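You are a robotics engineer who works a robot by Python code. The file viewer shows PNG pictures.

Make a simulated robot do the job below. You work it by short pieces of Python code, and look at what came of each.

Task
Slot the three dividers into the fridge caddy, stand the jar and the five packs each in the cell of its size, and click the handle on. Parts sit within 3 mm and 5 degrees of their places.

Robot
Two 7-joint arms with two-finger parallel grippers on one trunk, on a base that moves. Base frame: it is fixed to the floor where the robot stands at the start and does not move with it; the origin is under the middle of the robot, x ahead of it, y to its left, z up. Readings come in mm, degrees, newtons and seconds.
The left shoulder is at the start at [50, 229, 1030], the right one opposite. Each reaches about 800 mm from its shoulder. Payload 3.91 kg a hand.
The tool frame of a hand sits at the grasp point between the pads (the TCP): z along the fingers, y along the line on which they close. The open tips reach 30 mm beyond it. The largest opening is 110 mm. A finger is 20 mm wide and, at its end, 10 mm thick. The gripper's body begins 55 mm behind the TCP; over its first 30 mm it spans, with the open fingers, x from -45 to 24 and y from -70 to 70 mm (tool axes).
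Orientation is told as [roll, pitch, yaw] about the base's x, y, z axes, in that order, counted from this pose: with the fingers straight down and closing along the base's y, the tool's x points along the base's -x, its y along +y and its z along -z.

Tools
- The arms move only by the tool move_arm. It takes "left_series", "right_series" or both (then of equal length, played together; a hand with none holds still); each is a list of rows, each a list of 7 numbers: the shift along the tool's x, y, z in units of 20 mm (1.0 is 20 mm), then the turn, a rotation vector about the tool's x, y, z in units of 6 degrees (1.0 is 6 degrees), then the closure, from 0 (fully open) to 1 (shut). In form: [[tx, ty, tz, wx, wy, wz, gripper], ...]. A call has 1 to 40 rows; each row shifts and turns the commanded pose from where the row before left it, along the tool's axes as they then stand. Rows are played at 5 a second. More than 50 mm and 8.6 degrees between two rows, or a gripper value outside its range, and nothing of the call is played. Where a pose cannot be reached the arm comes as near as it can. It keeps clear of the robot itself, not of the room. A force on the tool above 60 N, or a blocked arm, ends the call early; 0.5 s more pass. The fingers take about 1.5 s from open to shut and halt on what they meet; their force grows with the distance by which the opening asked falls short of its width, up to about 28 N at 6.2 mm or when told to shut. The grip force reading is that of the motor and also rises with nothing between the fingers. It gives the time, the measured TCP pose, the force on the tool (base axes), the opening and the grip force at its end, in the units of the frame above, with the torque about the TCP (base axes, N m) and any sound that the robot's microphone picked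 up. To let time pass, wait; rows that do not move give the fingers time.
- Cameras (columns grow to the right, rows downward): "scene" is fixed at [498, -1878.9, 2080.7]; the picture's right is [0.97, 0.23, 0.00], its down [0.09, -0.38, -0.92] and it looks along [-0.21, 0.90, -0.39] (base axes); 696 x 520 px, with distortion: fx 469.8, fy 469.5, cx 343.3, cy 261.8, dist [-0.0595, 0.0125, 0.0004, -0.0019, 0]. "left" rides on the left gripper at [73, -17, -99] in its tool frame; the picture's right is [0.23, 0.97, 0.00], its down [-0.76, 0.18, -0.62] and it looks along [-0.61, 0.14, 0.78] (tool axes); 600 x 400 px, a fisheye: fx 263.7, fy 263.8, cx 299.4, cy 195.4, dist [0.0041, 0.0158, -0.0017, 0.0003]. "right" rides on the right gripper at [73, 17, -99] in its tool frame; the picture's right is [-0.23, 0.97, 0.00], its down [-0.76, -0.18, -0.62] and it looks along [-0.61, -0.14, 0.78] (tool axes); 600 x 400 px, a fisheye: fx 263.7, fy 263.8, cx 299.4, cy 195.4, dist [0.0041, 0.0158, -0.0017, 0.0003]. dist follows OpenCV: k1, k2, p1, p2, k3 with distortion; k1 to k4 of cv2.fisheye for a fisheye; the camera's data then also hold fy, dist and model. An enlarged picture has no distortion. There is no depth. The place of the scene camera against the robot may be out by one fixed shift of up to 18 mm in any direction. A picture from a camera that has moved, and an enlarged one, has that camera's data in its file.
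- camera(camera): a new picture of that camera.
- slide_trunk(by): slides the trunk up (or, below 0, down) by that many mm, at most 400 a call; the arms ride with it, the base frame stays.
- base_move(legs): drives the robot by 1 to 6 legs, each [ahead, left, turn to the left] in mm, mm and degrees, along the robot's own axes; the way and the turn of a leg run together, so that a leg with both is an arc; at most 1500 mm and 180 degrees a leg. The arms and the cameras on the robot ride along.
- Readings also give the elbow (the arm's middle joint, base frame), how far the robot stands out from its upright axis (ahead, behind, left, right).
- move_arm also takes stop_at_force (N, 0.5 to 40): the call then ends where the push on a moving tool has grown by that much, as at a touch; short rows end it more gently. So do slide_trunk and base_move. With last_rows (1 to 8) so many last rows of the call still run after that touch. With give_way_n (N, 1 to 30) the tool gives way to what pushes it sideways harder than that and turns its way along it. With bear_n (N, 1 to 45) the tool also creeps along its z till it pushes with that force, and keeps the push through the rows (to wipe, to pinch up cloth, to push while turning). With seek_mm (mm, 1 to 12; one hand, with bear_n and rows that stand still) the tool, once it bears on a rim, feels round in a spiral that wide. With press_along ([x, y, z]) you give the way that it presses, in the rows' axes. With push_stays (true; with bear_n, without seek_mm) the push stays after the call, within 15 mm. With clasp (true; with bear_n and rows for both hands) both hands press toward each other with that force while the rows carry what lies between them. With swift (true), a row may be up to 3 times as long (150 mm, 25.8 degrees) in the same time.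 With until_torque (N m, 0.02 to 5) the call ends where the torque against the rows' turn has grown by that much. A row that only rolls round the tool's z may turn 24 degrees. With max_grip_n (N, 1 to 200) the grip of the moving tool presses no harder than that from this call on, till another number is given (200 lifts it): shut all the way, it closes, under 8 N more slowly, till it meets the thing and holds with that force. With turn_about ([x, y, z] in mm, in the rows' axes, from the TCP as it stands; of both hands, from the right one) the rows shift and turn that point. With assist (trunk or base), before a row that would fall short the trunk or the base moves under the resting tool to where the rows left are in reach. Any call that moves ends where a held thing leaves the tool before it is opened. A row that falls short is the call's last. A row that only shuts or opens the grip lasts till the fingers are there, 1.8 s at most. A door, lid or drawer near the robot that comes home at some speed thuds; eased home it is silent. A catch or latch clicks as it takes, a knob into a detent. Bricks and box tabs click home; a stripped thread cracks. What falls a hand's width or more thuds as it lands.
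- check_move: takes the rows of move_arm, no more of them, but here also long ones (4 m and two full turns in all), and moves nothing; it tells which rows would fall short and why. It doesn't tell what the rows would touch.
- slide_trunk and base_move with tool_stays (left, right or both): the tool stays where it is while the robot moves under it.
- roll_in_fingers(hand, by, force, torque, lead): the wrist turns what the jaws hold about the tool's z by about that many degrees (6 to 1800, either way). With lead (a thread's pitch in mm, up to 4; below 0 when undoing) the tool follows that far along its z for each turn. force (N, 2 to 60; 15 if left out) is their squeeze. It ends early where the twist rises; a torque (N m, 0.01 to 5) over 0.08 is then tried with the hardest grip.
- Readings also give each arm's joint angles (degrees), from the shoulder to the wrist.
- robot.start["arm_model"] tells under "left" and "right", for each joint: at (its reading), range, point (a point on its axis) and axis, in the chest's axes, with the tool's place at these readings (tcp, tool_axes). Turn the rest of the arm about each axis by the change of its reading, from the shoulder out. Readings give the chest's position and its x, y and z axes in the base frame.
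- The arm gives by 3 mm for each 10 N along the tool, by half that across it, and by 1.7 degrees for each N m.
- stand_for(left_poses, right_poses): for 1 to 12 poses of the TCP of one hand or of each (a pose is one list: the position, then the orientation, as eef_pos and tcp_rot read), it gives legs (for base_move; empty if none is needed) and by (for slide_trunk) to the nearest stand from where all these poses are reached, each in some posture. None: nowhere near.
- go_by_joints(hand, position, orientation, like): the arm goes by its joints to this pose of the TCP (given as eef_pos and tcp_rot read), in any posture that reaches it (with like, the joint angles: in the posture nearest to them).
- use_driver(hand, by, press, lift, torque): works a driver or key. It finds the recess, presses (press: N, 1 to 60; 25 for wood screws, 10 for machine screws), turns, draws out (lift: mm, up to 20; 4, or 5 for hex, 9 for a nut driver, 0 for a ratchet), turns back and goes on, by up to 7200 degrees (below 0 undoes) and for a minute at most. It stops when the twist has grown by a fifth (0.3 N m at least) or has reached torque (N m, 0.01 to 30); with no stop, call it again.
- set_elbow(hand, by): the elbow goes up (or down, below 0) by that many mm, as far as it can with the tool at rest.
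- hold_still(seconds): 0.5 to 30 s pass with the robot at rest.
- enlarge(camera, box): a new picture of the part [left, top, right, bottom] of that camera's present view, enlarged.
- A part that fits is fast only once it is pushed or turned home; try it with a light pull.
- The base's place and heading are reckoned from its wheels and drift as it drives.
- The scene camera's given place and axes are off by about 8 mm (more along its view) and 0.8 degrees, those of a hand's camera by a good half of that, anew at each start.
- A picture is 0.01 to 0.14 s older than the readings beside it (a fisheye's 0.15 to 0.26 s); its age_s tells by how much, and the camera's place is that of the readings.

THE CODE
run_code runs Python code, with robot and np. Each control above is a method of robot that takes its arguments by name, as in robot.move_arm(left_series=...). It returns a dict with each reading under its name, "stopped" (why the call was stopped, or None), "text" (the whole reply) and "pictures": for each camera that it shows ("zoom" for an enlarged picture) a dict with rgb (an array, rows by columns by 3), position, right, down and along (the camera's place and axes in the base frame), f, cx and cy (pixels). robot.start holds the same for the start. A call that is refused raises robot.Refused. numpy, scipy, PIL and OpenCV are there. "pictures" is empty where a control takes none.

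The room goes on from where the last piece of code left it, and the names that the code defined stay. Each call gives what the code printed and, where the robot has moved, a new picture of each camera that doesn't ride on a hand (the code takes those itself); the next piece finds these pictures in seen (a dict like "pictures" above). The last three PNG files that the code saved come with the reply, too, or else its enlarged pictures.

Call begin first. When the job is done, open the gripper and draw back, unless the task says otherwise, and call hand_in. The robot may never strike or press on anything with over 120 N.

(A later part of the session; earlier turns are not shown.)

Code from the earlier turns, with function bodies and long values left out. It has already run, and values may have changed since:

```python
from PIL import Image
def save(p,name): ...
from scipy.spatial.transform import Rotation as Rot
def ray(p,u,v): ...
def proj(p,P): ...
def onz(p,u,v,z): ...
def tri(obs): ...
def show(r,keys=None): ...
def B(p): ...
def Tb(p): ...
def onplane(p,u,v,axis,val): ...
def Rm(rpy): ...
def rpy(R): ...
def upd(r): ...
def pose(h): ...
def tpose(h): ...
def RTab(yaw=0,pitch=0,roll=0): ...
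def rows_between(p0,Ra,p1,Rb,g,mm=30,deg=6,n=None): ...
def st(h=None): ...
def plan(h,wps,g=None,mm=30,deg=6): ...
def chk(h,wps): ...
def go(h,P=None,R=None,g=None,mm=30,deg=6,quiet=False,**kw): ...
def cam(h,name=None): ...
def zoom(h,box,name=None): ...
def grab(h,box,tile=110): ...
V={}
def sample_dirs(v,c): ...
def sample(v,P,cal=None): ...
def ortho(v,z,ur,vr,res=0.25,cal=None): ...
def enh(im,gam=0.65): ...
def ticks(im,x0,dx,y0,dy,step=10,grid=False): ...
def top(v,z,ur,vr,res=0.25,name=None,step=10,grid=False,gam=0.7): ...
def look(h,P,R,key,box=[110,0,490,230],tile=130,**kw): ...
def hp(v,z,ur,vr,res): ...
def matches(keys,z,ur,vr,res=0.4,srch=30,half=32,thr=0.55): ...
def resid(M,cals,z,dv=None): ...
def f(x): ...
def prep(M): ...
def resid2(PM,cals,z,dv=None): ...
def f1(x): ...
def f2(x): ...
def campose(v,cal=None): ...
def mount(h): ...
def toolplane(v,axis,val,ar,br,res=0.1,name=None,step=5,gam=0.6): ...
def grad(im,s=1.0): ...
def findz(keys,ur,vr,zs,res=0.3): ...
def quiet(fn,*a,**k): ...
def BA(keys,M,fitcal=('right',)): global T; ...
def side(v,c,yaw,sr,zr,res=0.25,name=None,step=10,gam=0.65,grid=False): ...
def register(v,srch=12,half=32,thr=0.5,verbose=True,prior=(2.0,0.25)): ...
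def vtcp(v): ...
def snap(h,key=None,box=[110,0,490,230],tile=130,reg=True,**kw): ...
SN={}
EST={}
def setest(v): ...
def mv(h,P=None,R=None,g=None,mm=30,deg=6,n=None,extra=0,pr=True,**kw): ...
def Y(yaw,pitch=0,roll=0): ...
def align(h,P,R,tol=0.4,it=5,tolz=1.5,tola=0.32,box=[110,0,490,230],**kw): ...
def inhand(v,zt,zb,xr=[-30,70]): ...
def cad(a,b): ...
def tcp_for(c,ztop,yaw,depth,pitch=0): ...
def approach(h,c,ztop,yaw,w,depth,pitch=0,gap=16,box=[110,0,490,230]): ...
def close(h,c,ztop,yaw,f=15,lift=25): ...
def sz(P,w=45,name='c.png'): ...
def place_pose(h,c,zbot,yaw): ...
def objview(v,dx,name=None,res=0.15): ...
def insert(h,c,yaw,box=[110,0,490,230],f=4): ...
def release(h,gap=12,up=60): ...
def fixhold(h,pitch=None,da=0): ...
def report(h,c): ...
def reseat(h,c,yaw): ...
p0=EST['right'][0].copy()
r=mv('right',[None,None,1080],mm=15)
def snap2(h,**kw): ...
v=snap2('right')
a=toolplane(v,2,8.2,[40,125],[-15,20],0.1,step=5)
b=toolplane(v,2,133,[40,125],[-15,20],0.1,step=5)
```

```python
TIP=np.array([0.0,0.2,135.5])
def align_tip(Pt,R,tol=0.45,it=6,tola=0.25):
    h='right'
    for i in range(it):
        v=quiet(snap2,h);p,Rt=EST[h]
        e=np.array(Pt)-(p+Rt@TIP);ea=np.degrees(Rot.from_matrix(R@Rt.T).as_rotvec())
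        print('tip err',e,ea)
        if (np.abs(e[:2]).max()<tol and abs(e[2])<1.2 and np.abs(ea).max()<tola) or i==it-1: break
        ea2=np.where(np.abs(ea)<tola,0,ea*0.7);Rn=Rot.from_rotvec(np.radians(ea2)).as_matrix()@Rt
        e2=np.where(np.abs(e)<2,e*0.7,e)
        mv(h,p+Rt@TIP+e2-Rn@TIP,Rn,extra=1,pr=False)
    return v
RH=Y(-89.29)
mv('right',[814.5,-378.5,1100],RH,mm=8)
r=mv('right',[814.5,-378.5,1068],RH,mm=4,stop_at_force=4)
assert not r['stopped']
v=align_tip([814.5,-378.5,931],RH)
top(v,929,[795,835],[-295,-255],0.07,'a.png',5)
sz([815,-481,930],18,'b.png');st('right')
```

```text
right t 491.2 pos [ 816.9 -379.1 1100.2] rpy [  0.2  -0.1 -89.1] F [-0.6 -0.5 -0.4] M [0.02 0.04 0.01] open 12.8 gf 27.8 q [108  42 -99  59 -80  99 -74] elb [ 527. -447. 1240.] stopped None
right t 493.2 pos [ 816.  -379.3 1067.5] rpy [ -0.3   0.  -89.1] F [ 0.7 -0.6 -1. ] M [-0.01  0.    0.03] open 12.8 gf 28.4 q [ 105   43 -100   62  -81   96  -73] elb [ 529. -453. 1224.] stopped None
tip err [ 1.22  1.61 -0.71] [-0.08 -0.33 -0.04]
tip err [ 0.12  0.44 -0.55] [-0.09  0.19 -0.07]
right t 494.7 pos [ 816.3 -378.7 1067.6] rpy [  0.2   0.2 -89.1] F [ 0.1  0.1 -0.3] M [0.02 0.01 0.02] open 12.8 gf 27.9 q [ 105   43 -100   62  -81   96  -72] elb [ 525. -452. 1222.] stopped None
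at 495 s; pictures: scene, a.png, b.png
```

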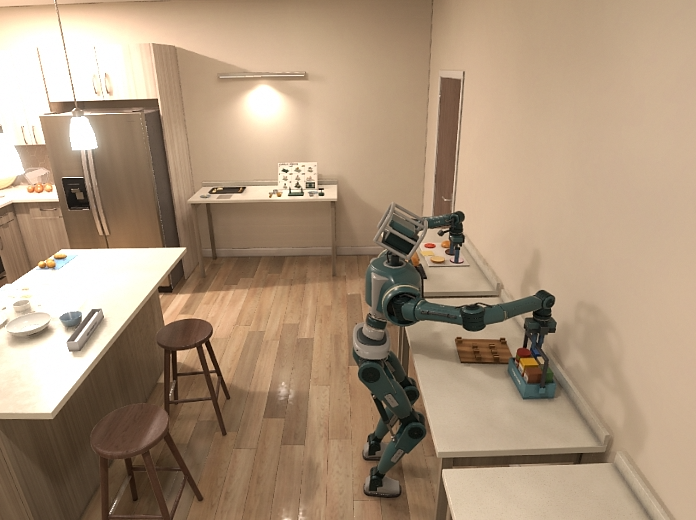

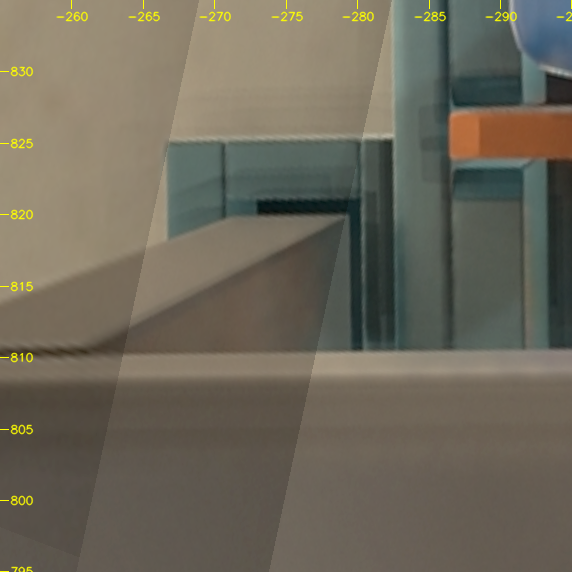

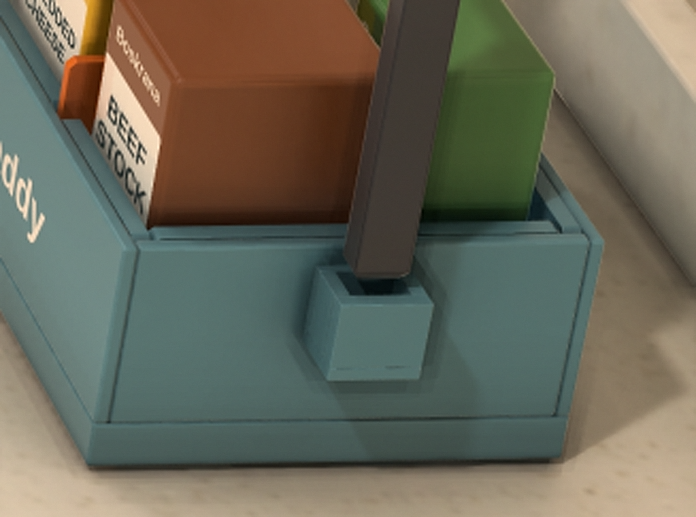

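```python
p=EST['right'][0]
r=mv('right',[None,None,1054],mm=1.5,stop_at_force=5,extra=1)
print(r['text'][-400:])
v=snap2('right');st('right')
sz([815,-481,930],18,'b.png');
```

```text
right t 496.9 pos [ 815.1 -378.3 1054.3] rpy [  0.2   0.2 -89.1] F [-0.5 -0.6 -1.1] M [ 0.02 -0.    0.02] open 12.8 gf 27.9 q [ 104   44 -100   63  -81   94  -72] elb [ 523. -457. 1221.] stopped None
-99.8, 63.0, -81.1, 94.1, -72.3]
right_elbow: [616.2, -321.0, 1221.3]
right joints allow a turn about the tool's z of: [240.0, -100.0]
trunk travel left (down, up): [-389.0, 114.0]
robot x, y, heading: [247.6, 33.8, 13.8]
stands out: [628.0, 295.0, 572.0, 492.0]
chest position: [244.1, 31.1, 1167.1]
chest axes: [[0.9723, 0.2335, -0.0001], [-0.2335, 0.9723, 0.0], [0.0001, 0.0, 1.0]]
stops so far: 1
reg n 278 dv [ 0.55  0.1  -0.59 -0.03  0.04 -0.11] res 0.03877089128528155
vis tcp [ 814.01 -379.53 1053.84] [  0.15   0.13 -89.24]
right t 497.4 pos [ 815.1 -378.3 1054.4] rpy [  0.2   0.2 -89.1] F [ 0.1  0.5 -1.9] M [ 0.04  0.02 -0.02] open 12.8 gf 28.1 q [ 104   44 -100   63  -81   94  -72] elb [ 523. -457. 1221.] stopped None
at 497 s; pictures: scene, b.png
```

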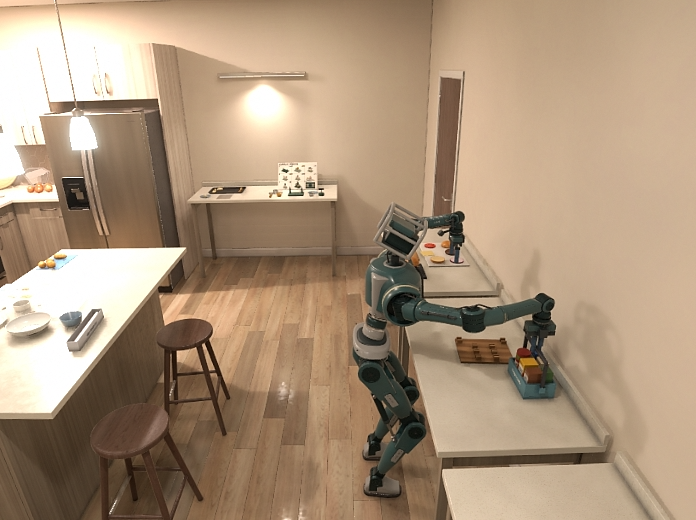

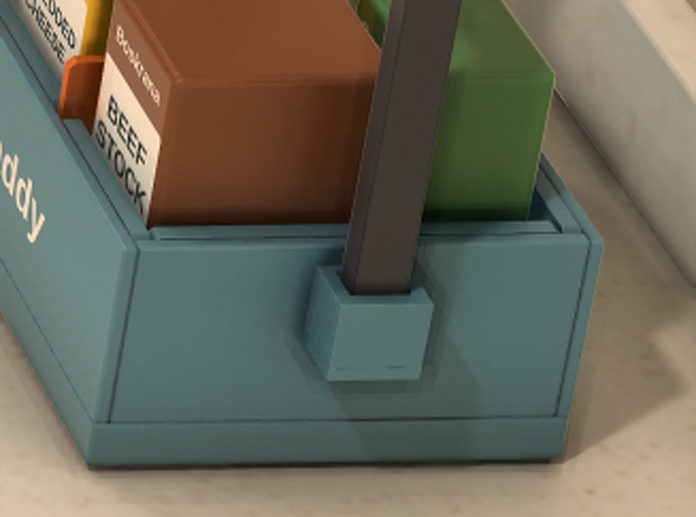

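```python
def extra_text(r):
    known=('t:','left_','right_','trunk','robot x','stands','chest','right joints','left joints')
    for l_ in r['text'].split('\n'):
        if not l_.startswith(known): print('  >',l_)
r=mv('right',[814.3,-378.9,1036],mm=1,stop_at_force=8);extra_text(r)
v=snap2('right');st('right');print('tip z',(EST['right'][0]+EST['right'][1]@TIP))
side(V['c7'] if False else SN['h1'],[801.3,-275],90.7,[-20,20],[890,940],0.08,'a.png',5,grid=True)
sz([815,-481,930],18,'b.png');
```

```text
** estimate reset; wanted [ 814.3 -378.9 1036. ]
right t 501.2 pos [ 816.6 -378.8 1044.5] rpy [  0.2   0.1 -89.1] F [-0.1 -0.1  0.7] M [0.15 0.05 0.  ] open 12.8 gf 27.7 q [ 103   44 -100   63  -82   93  -72] elb [ 528. -456. 1213.] stopped stopped in row 16 (right hand): the force on the tool changed by as much as was asked; the commanded pose now lies on the row's line, as far along as the tool got
heard: snap
  > heard: snap
  > stops so far: 1
  > stopped in row 16 (right hand): the force on the tool changed by as much as was asked; the commanded pose now lies on the row's line, as far along as the tool got
reg n 274 dv [ 0.06 -0.84 -0.74 -0.03  0.   -0.12] res 0.03938915800645759
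vis tcp [ 814.63 -378.42 1043.91] [  0.18   0.03 -89.24]
right t 501.7 pos [ 816.6 -378.8 1044.5] rpy [  0.2   0.1 -89.1] F [3.2 2.  0.2] M [-0.15 -0.04 -0.03] open 12.8 gf 28.1 q [ 103   44 -100   64  -82   93  -72] elb [ 528. -456. 1213.] stopped None
tip z [ 815.27 -378.33  908.41]
at 502 s; pictures: scene, a.png, b.png
```

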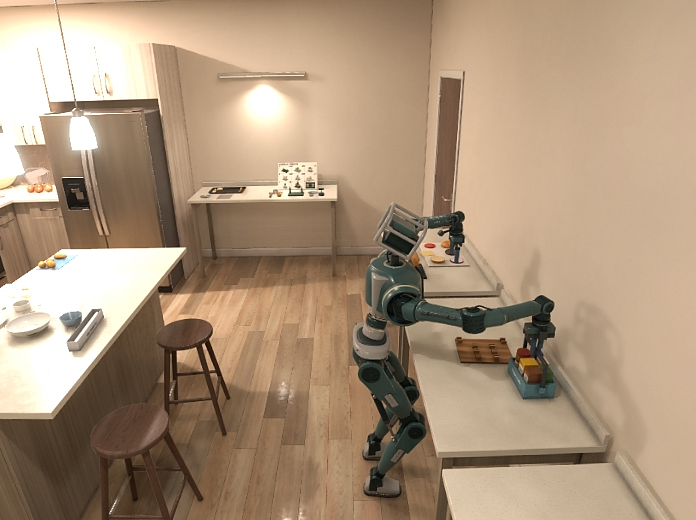

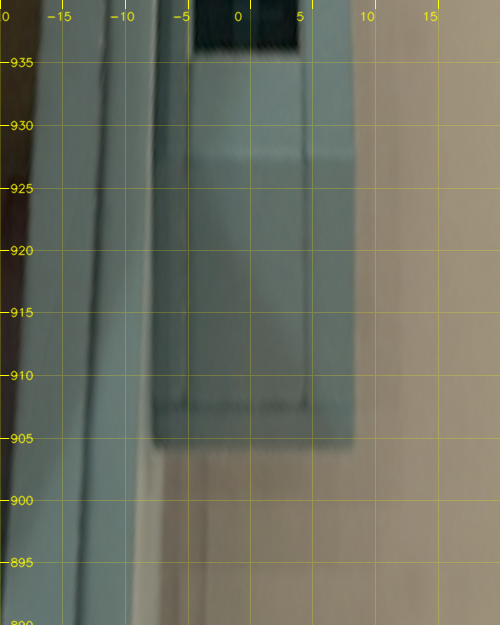

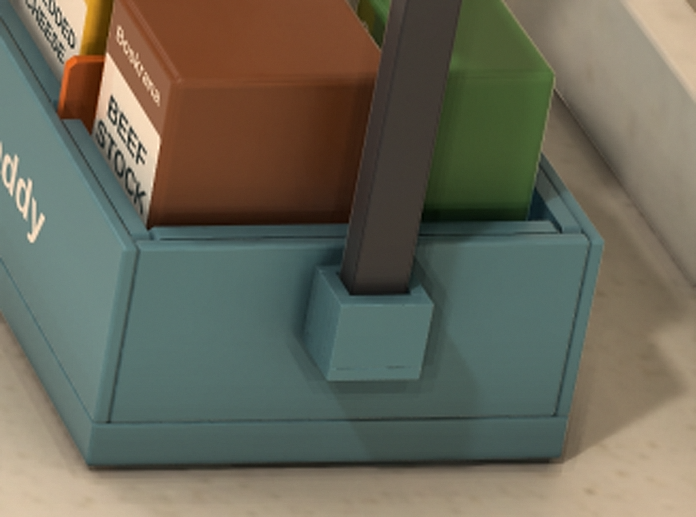

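```python
p=EST['right'][0].copy()
r=mv('right',[None,None,p[2]-5],mm=1,extra=3);extra_text(r)
v=quiet(snap2,'right');print('pressed',EST['right'][0]);st('right')
GRow=lambda dz,n:[[0,0,dz/20/n,0,0,0,1.0]]*n
r=upd(robot.move_arm(right_series=GRow(-5,5)+GRow(0,3)));st('right');extra_text(r)
r=upd(robot.move_arm(right_series=GRow(-2.5,3)+GRow(0,4)));st('right');extra_text(r)
v=quiet(snap2,'right');print('pulled',EST['right'][0]);st('right')
sz([815,-400,950],40,'b.png');
```

```text
** estimate reset; wanted [ 814.63 -378.42 1038.91]
right t 503.3 pos [ 816.5 -378.8 1044.5] rpy [  0.3   0.1 -89.1] F [3.6 0.3 8.8] M [-0.06  0.13 -0.03] open 12.8 gf 28.2 q [ 102   44 -100   63  -82   93  -72] elb [ 528. -456. 1213.] stopped None
  > stops so far: 1
pressed [ 814.58 -378.41 1043.91]
right t 503.8 pos [ 816.5 -378.8 1044.5] rpy [  0.3   0.1 -89.1] F [2.6 0.6 8.8] M [-0.07  0.13 -0.01] open 12.8 gf 28.1 q [ 103   44 -100   63  -82   93  -72] elb [ 528. -456. 1213.] stopped None
right t 505.5 pos [ 816.5 -378.8 1044.5] rpy [  0.3   0.1 -89.1] F [ 3.1 -0.1  0.8] M [-0.1  -0.03 -0.03] open 12.8 gf 28.4 q [ 103   44 -100   64  -82   93  -72] elb [ 525. -458. 1213.] stopped None
  > stops so far: 1
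right t 507.0 pos [ 816.6 -378.8 1044.5] rpy [  0.2   0.1 -89.1] F [-2.3  1.8 -5.6] M [-0.02 -0.06  0.  ] open 12.8 gf 28.0 q [ 103   44 -100   64  -82   93  -72] elb [ 526. -458. 1214.] stopped None
  > stops so far: 1
pulled [ 814.63 -378.42 1043.89]
right t 507.5 pos [ 816.6 -378.8 1044.5] rpy [  0.2   0.1 -89.1] F [-1.3  1.3 -6. ] M [0.02 0.01 0.07] open 12.8 gf 28.1 q [ 103   44 -100   64  -82   93  -72] elb [ 526. -458. 1214.] stopped None
at 508 s; pictures: scene, b.png
```

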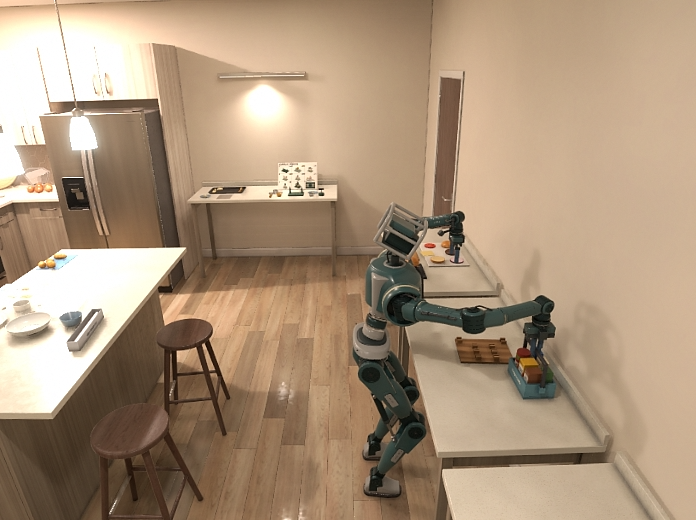

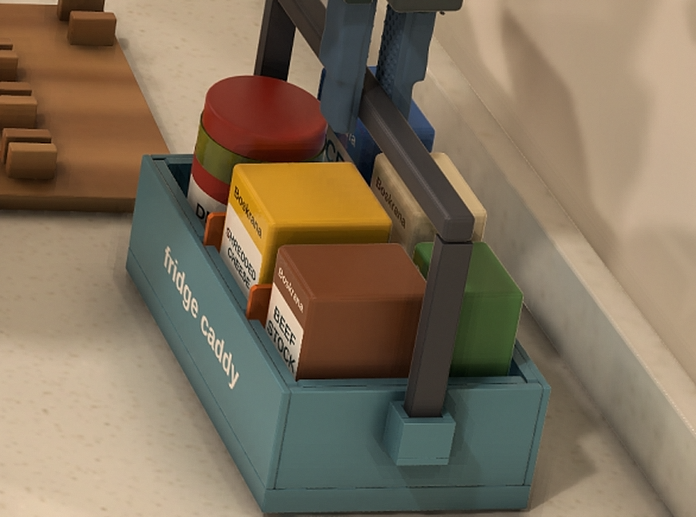

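```python
r=upd(robot.move_arm(right_series=GRow(2.0,2)+GRow(0,2)));st('right')
mv('right',g=0.68,extra=3)
r=mv('right',[None,None,1085],mm=6,stop_at_force=5)
mv('right',[None,None,1120],mm=15)
mv('right',[800,-400,1110],Y(-10,5),g=0,extra=2)
f1=snap('right','f1',tile=115);setest(f1)
mv('right',[690,-385,1070],Y(0,-12))
f2=snap('right','f2',tile=115);setest(f2)
top(f1,985,[740,890],[-510,-250],0.2,'a.png',10,False)
side(f2,[807.5,-378.5],90.71,[-125,125],[880,1050],0.22,'b.png',grid=True)
sz([815,-380,950],42,'c.png');
```

```text
right t 508.4 pos [ 816.6 -378.8 1044.5] rpy [  0.2   0.1 -89.1] F [ 1.8  2.6 -1. ] M [ 0.11 -0.03  0.06] open 12.8 gf 28.2 q [ 103   44 -100   64  -82   93  -72] elb [ 524. -459. 1216.] stopped None
right t 509.8 pos [ 814.6 -378.2 1043.3] rpy [  0.2   0.1 -89.1] F [ 0.6 -0.   0.5] M [0.03 0.03 0.  ] open 35.3 gf 0.1 q [ 102   44 -100   64  -82   93  -72] elb [ 524. -459. 1216.] stopped None
right t 512.0 pos [ 814.7 -377.3 1084.4] rpy [  0.2   0.1 -89.1] F [ 0.4 -0.2 -0.4] M [0.   0.   0.02] open 35.3 gf 0.0 q [106  43 -98  61 -81  98 -73] elb [ 525. -454. 1231.] stopped None
right t 513.0 pos [ 815.5 -377.8 1119.2] rpy [  0.2   0.2 -89.1] F [0.3 0.5 0.5] M [-0.01 -0.01  0.03] open 35.3 gf 0.0 q [109  41 -97  58 -81 102 -74] elb [ 529. -442. 1243.] stopped None
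right t 516.4 pos [ 801.7 -398.9 1110.5] rpy [-0.1  5.1 -9.7] F [-0.3  0.2  0.1] M [-0.01 -0.03 -0.01] open 109.9 gf 0.1 q [ 108   42  -96   54  -80  106 -157] elb [ 527. -447. 1236.] stopped None
reg n 318 dv [-0.68 -0.42 -0.44 -0.08  0.04 -0.15] res 0.037747724545283745
vis tcp [ 800.55 -399.8  1110.11] [  0.01   5.03 -10.05] | read [ 801.78 -398.92 1110.6 ] [-0.1  5.1 -9.8]
right t 518.3 pos [ 689.3 -383.6 1068.7] rpy [ -0.2 -12.1   0.1] F [ 0.2 -0.8  0.2] M [-0.01  0.    0.01] open 109.9 gf 0.0 q [ 107   72  -93  108  -88   91 -144] elb [ 405. -545. 1198.] stopped None
reg n 351 dv [-0.57  0.79 -1.23  0.09 -0.   -0.18] res 0.03580534351976894
vis tcp [ 690.4  -384.28 1069.34] [ -0.08 -11.98   0.03] | read [ 689.61 -383.71 1068.8 ] [ -0.2 -12.    0.3]
at 519 s; pictures: scene, a.png, b.png, c.png
```

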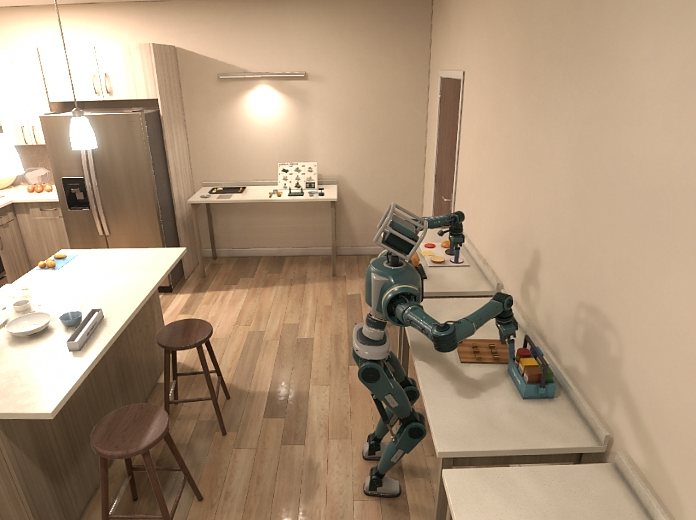

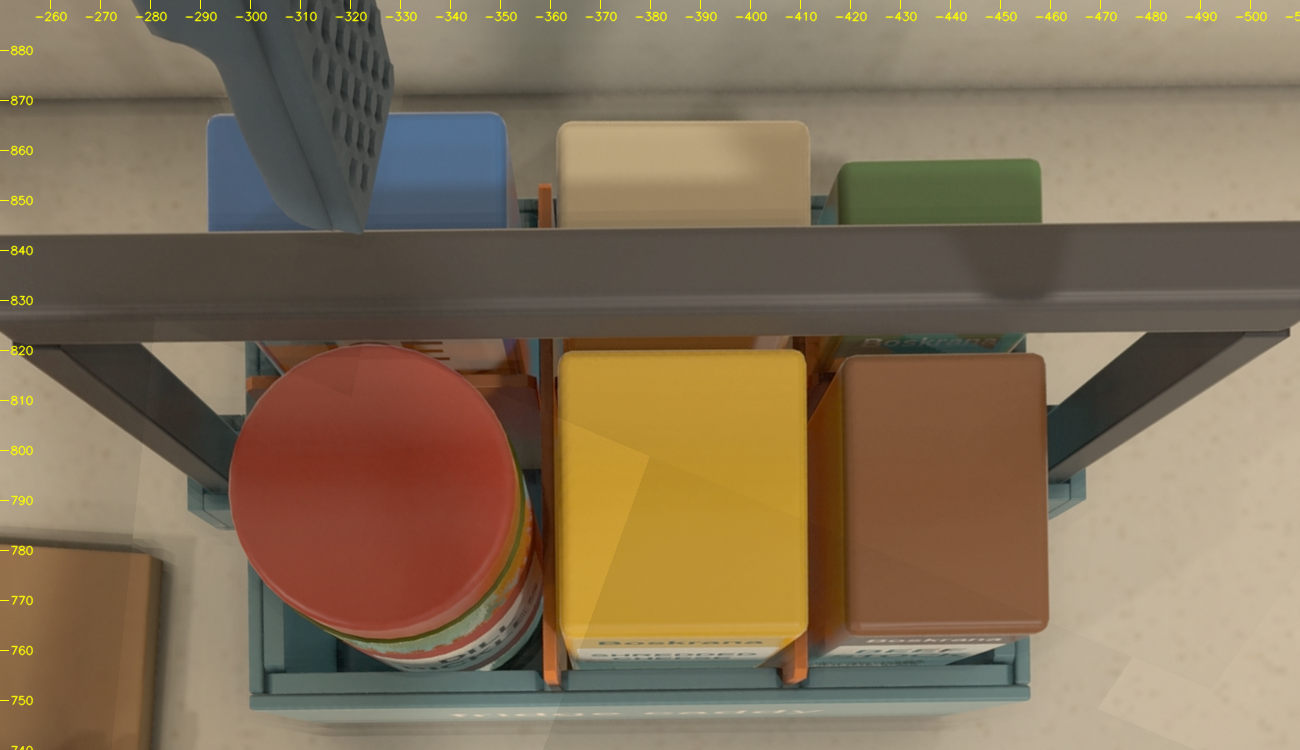

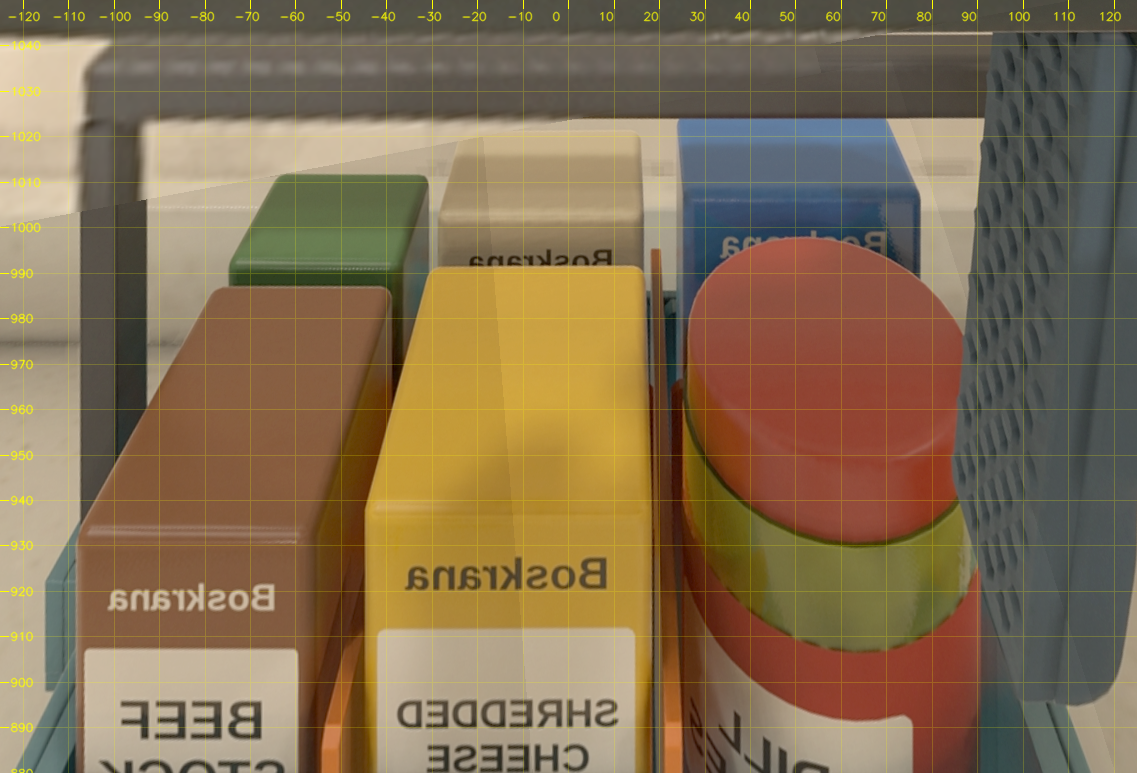

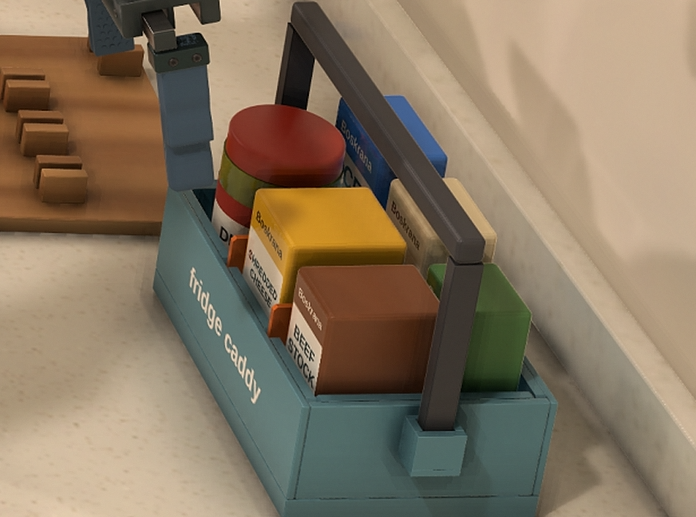

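```python
top(f1,933.75,[740,790],[-490,-270],0.2,'a.png',10,True)
mv('right',[610,-420,1130],Y(0,-5),g=0)
upd(robot.hold_still(seconds=2));st()
zoom('scene',[420,300,600,440],'b.png');
```

```text
right t 520.1 pos [ 610.8 -420.4 1129.7] rpy [ 0.1 -4.7  0.4] F [-0.3  0.7  0.3] M [ 0.01 -0.    0.  ] open 109.9 gf 0.1 q [ 114   80  -86  112  -78  110 -147] elb [ 357. -557. 1195.] stopped None
left t 522.1 pos [ 618.6  305.2 1179.9] rpy [-0.1  0.1 -0.5] F [0.1 0.7 0.4] M [-0.03 -0.   -0.02] open 110.2 gf 0.0 q [ 134   67 -104  106  -65  110 -138] elb [ 400.  480. 1256.] stopped None
right t 522.1 pos [ 610.6 -420.4 1129.8] rpy [-0.  -4.6  0.3] F [ 0.2 -0.5 -0.2] M [-0.02 -0.03 -0.03] open 109.9 gf 0.0 q [ 114   80  -86  111  -78  110 -147] elb [ 359. -555. 1193.] stopped None
at 522 s; pictures: scene, a.png, b.png
```

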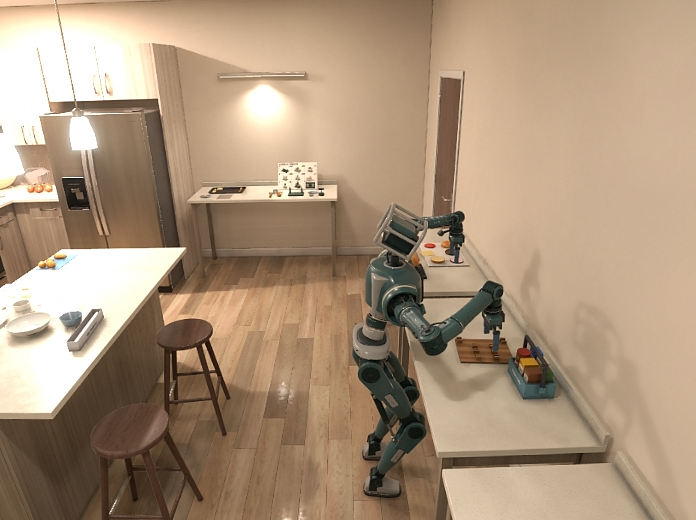

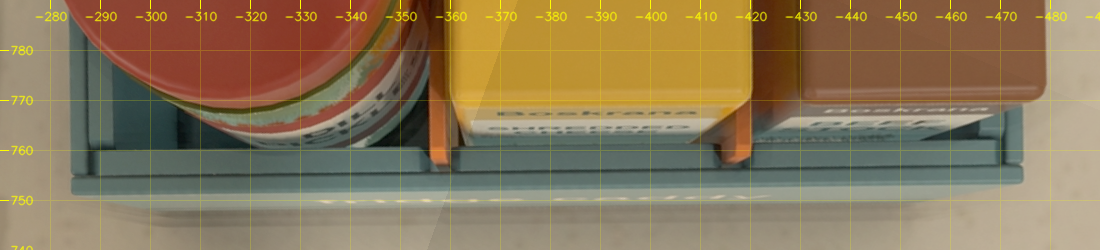

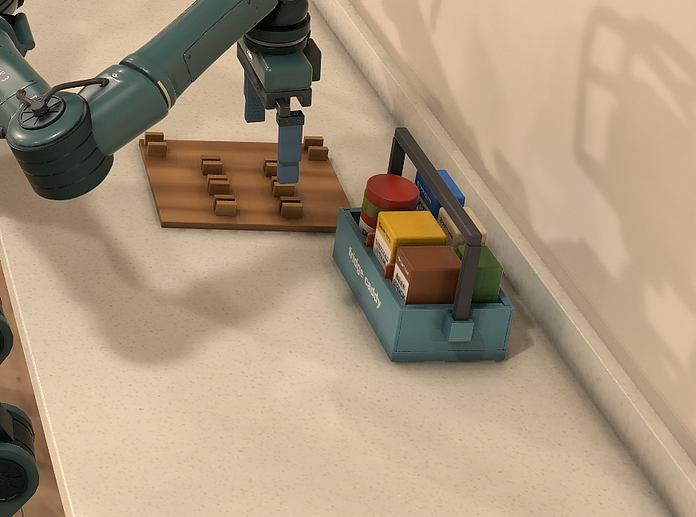

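Request:
hand_in()

```text
Handed in.
```

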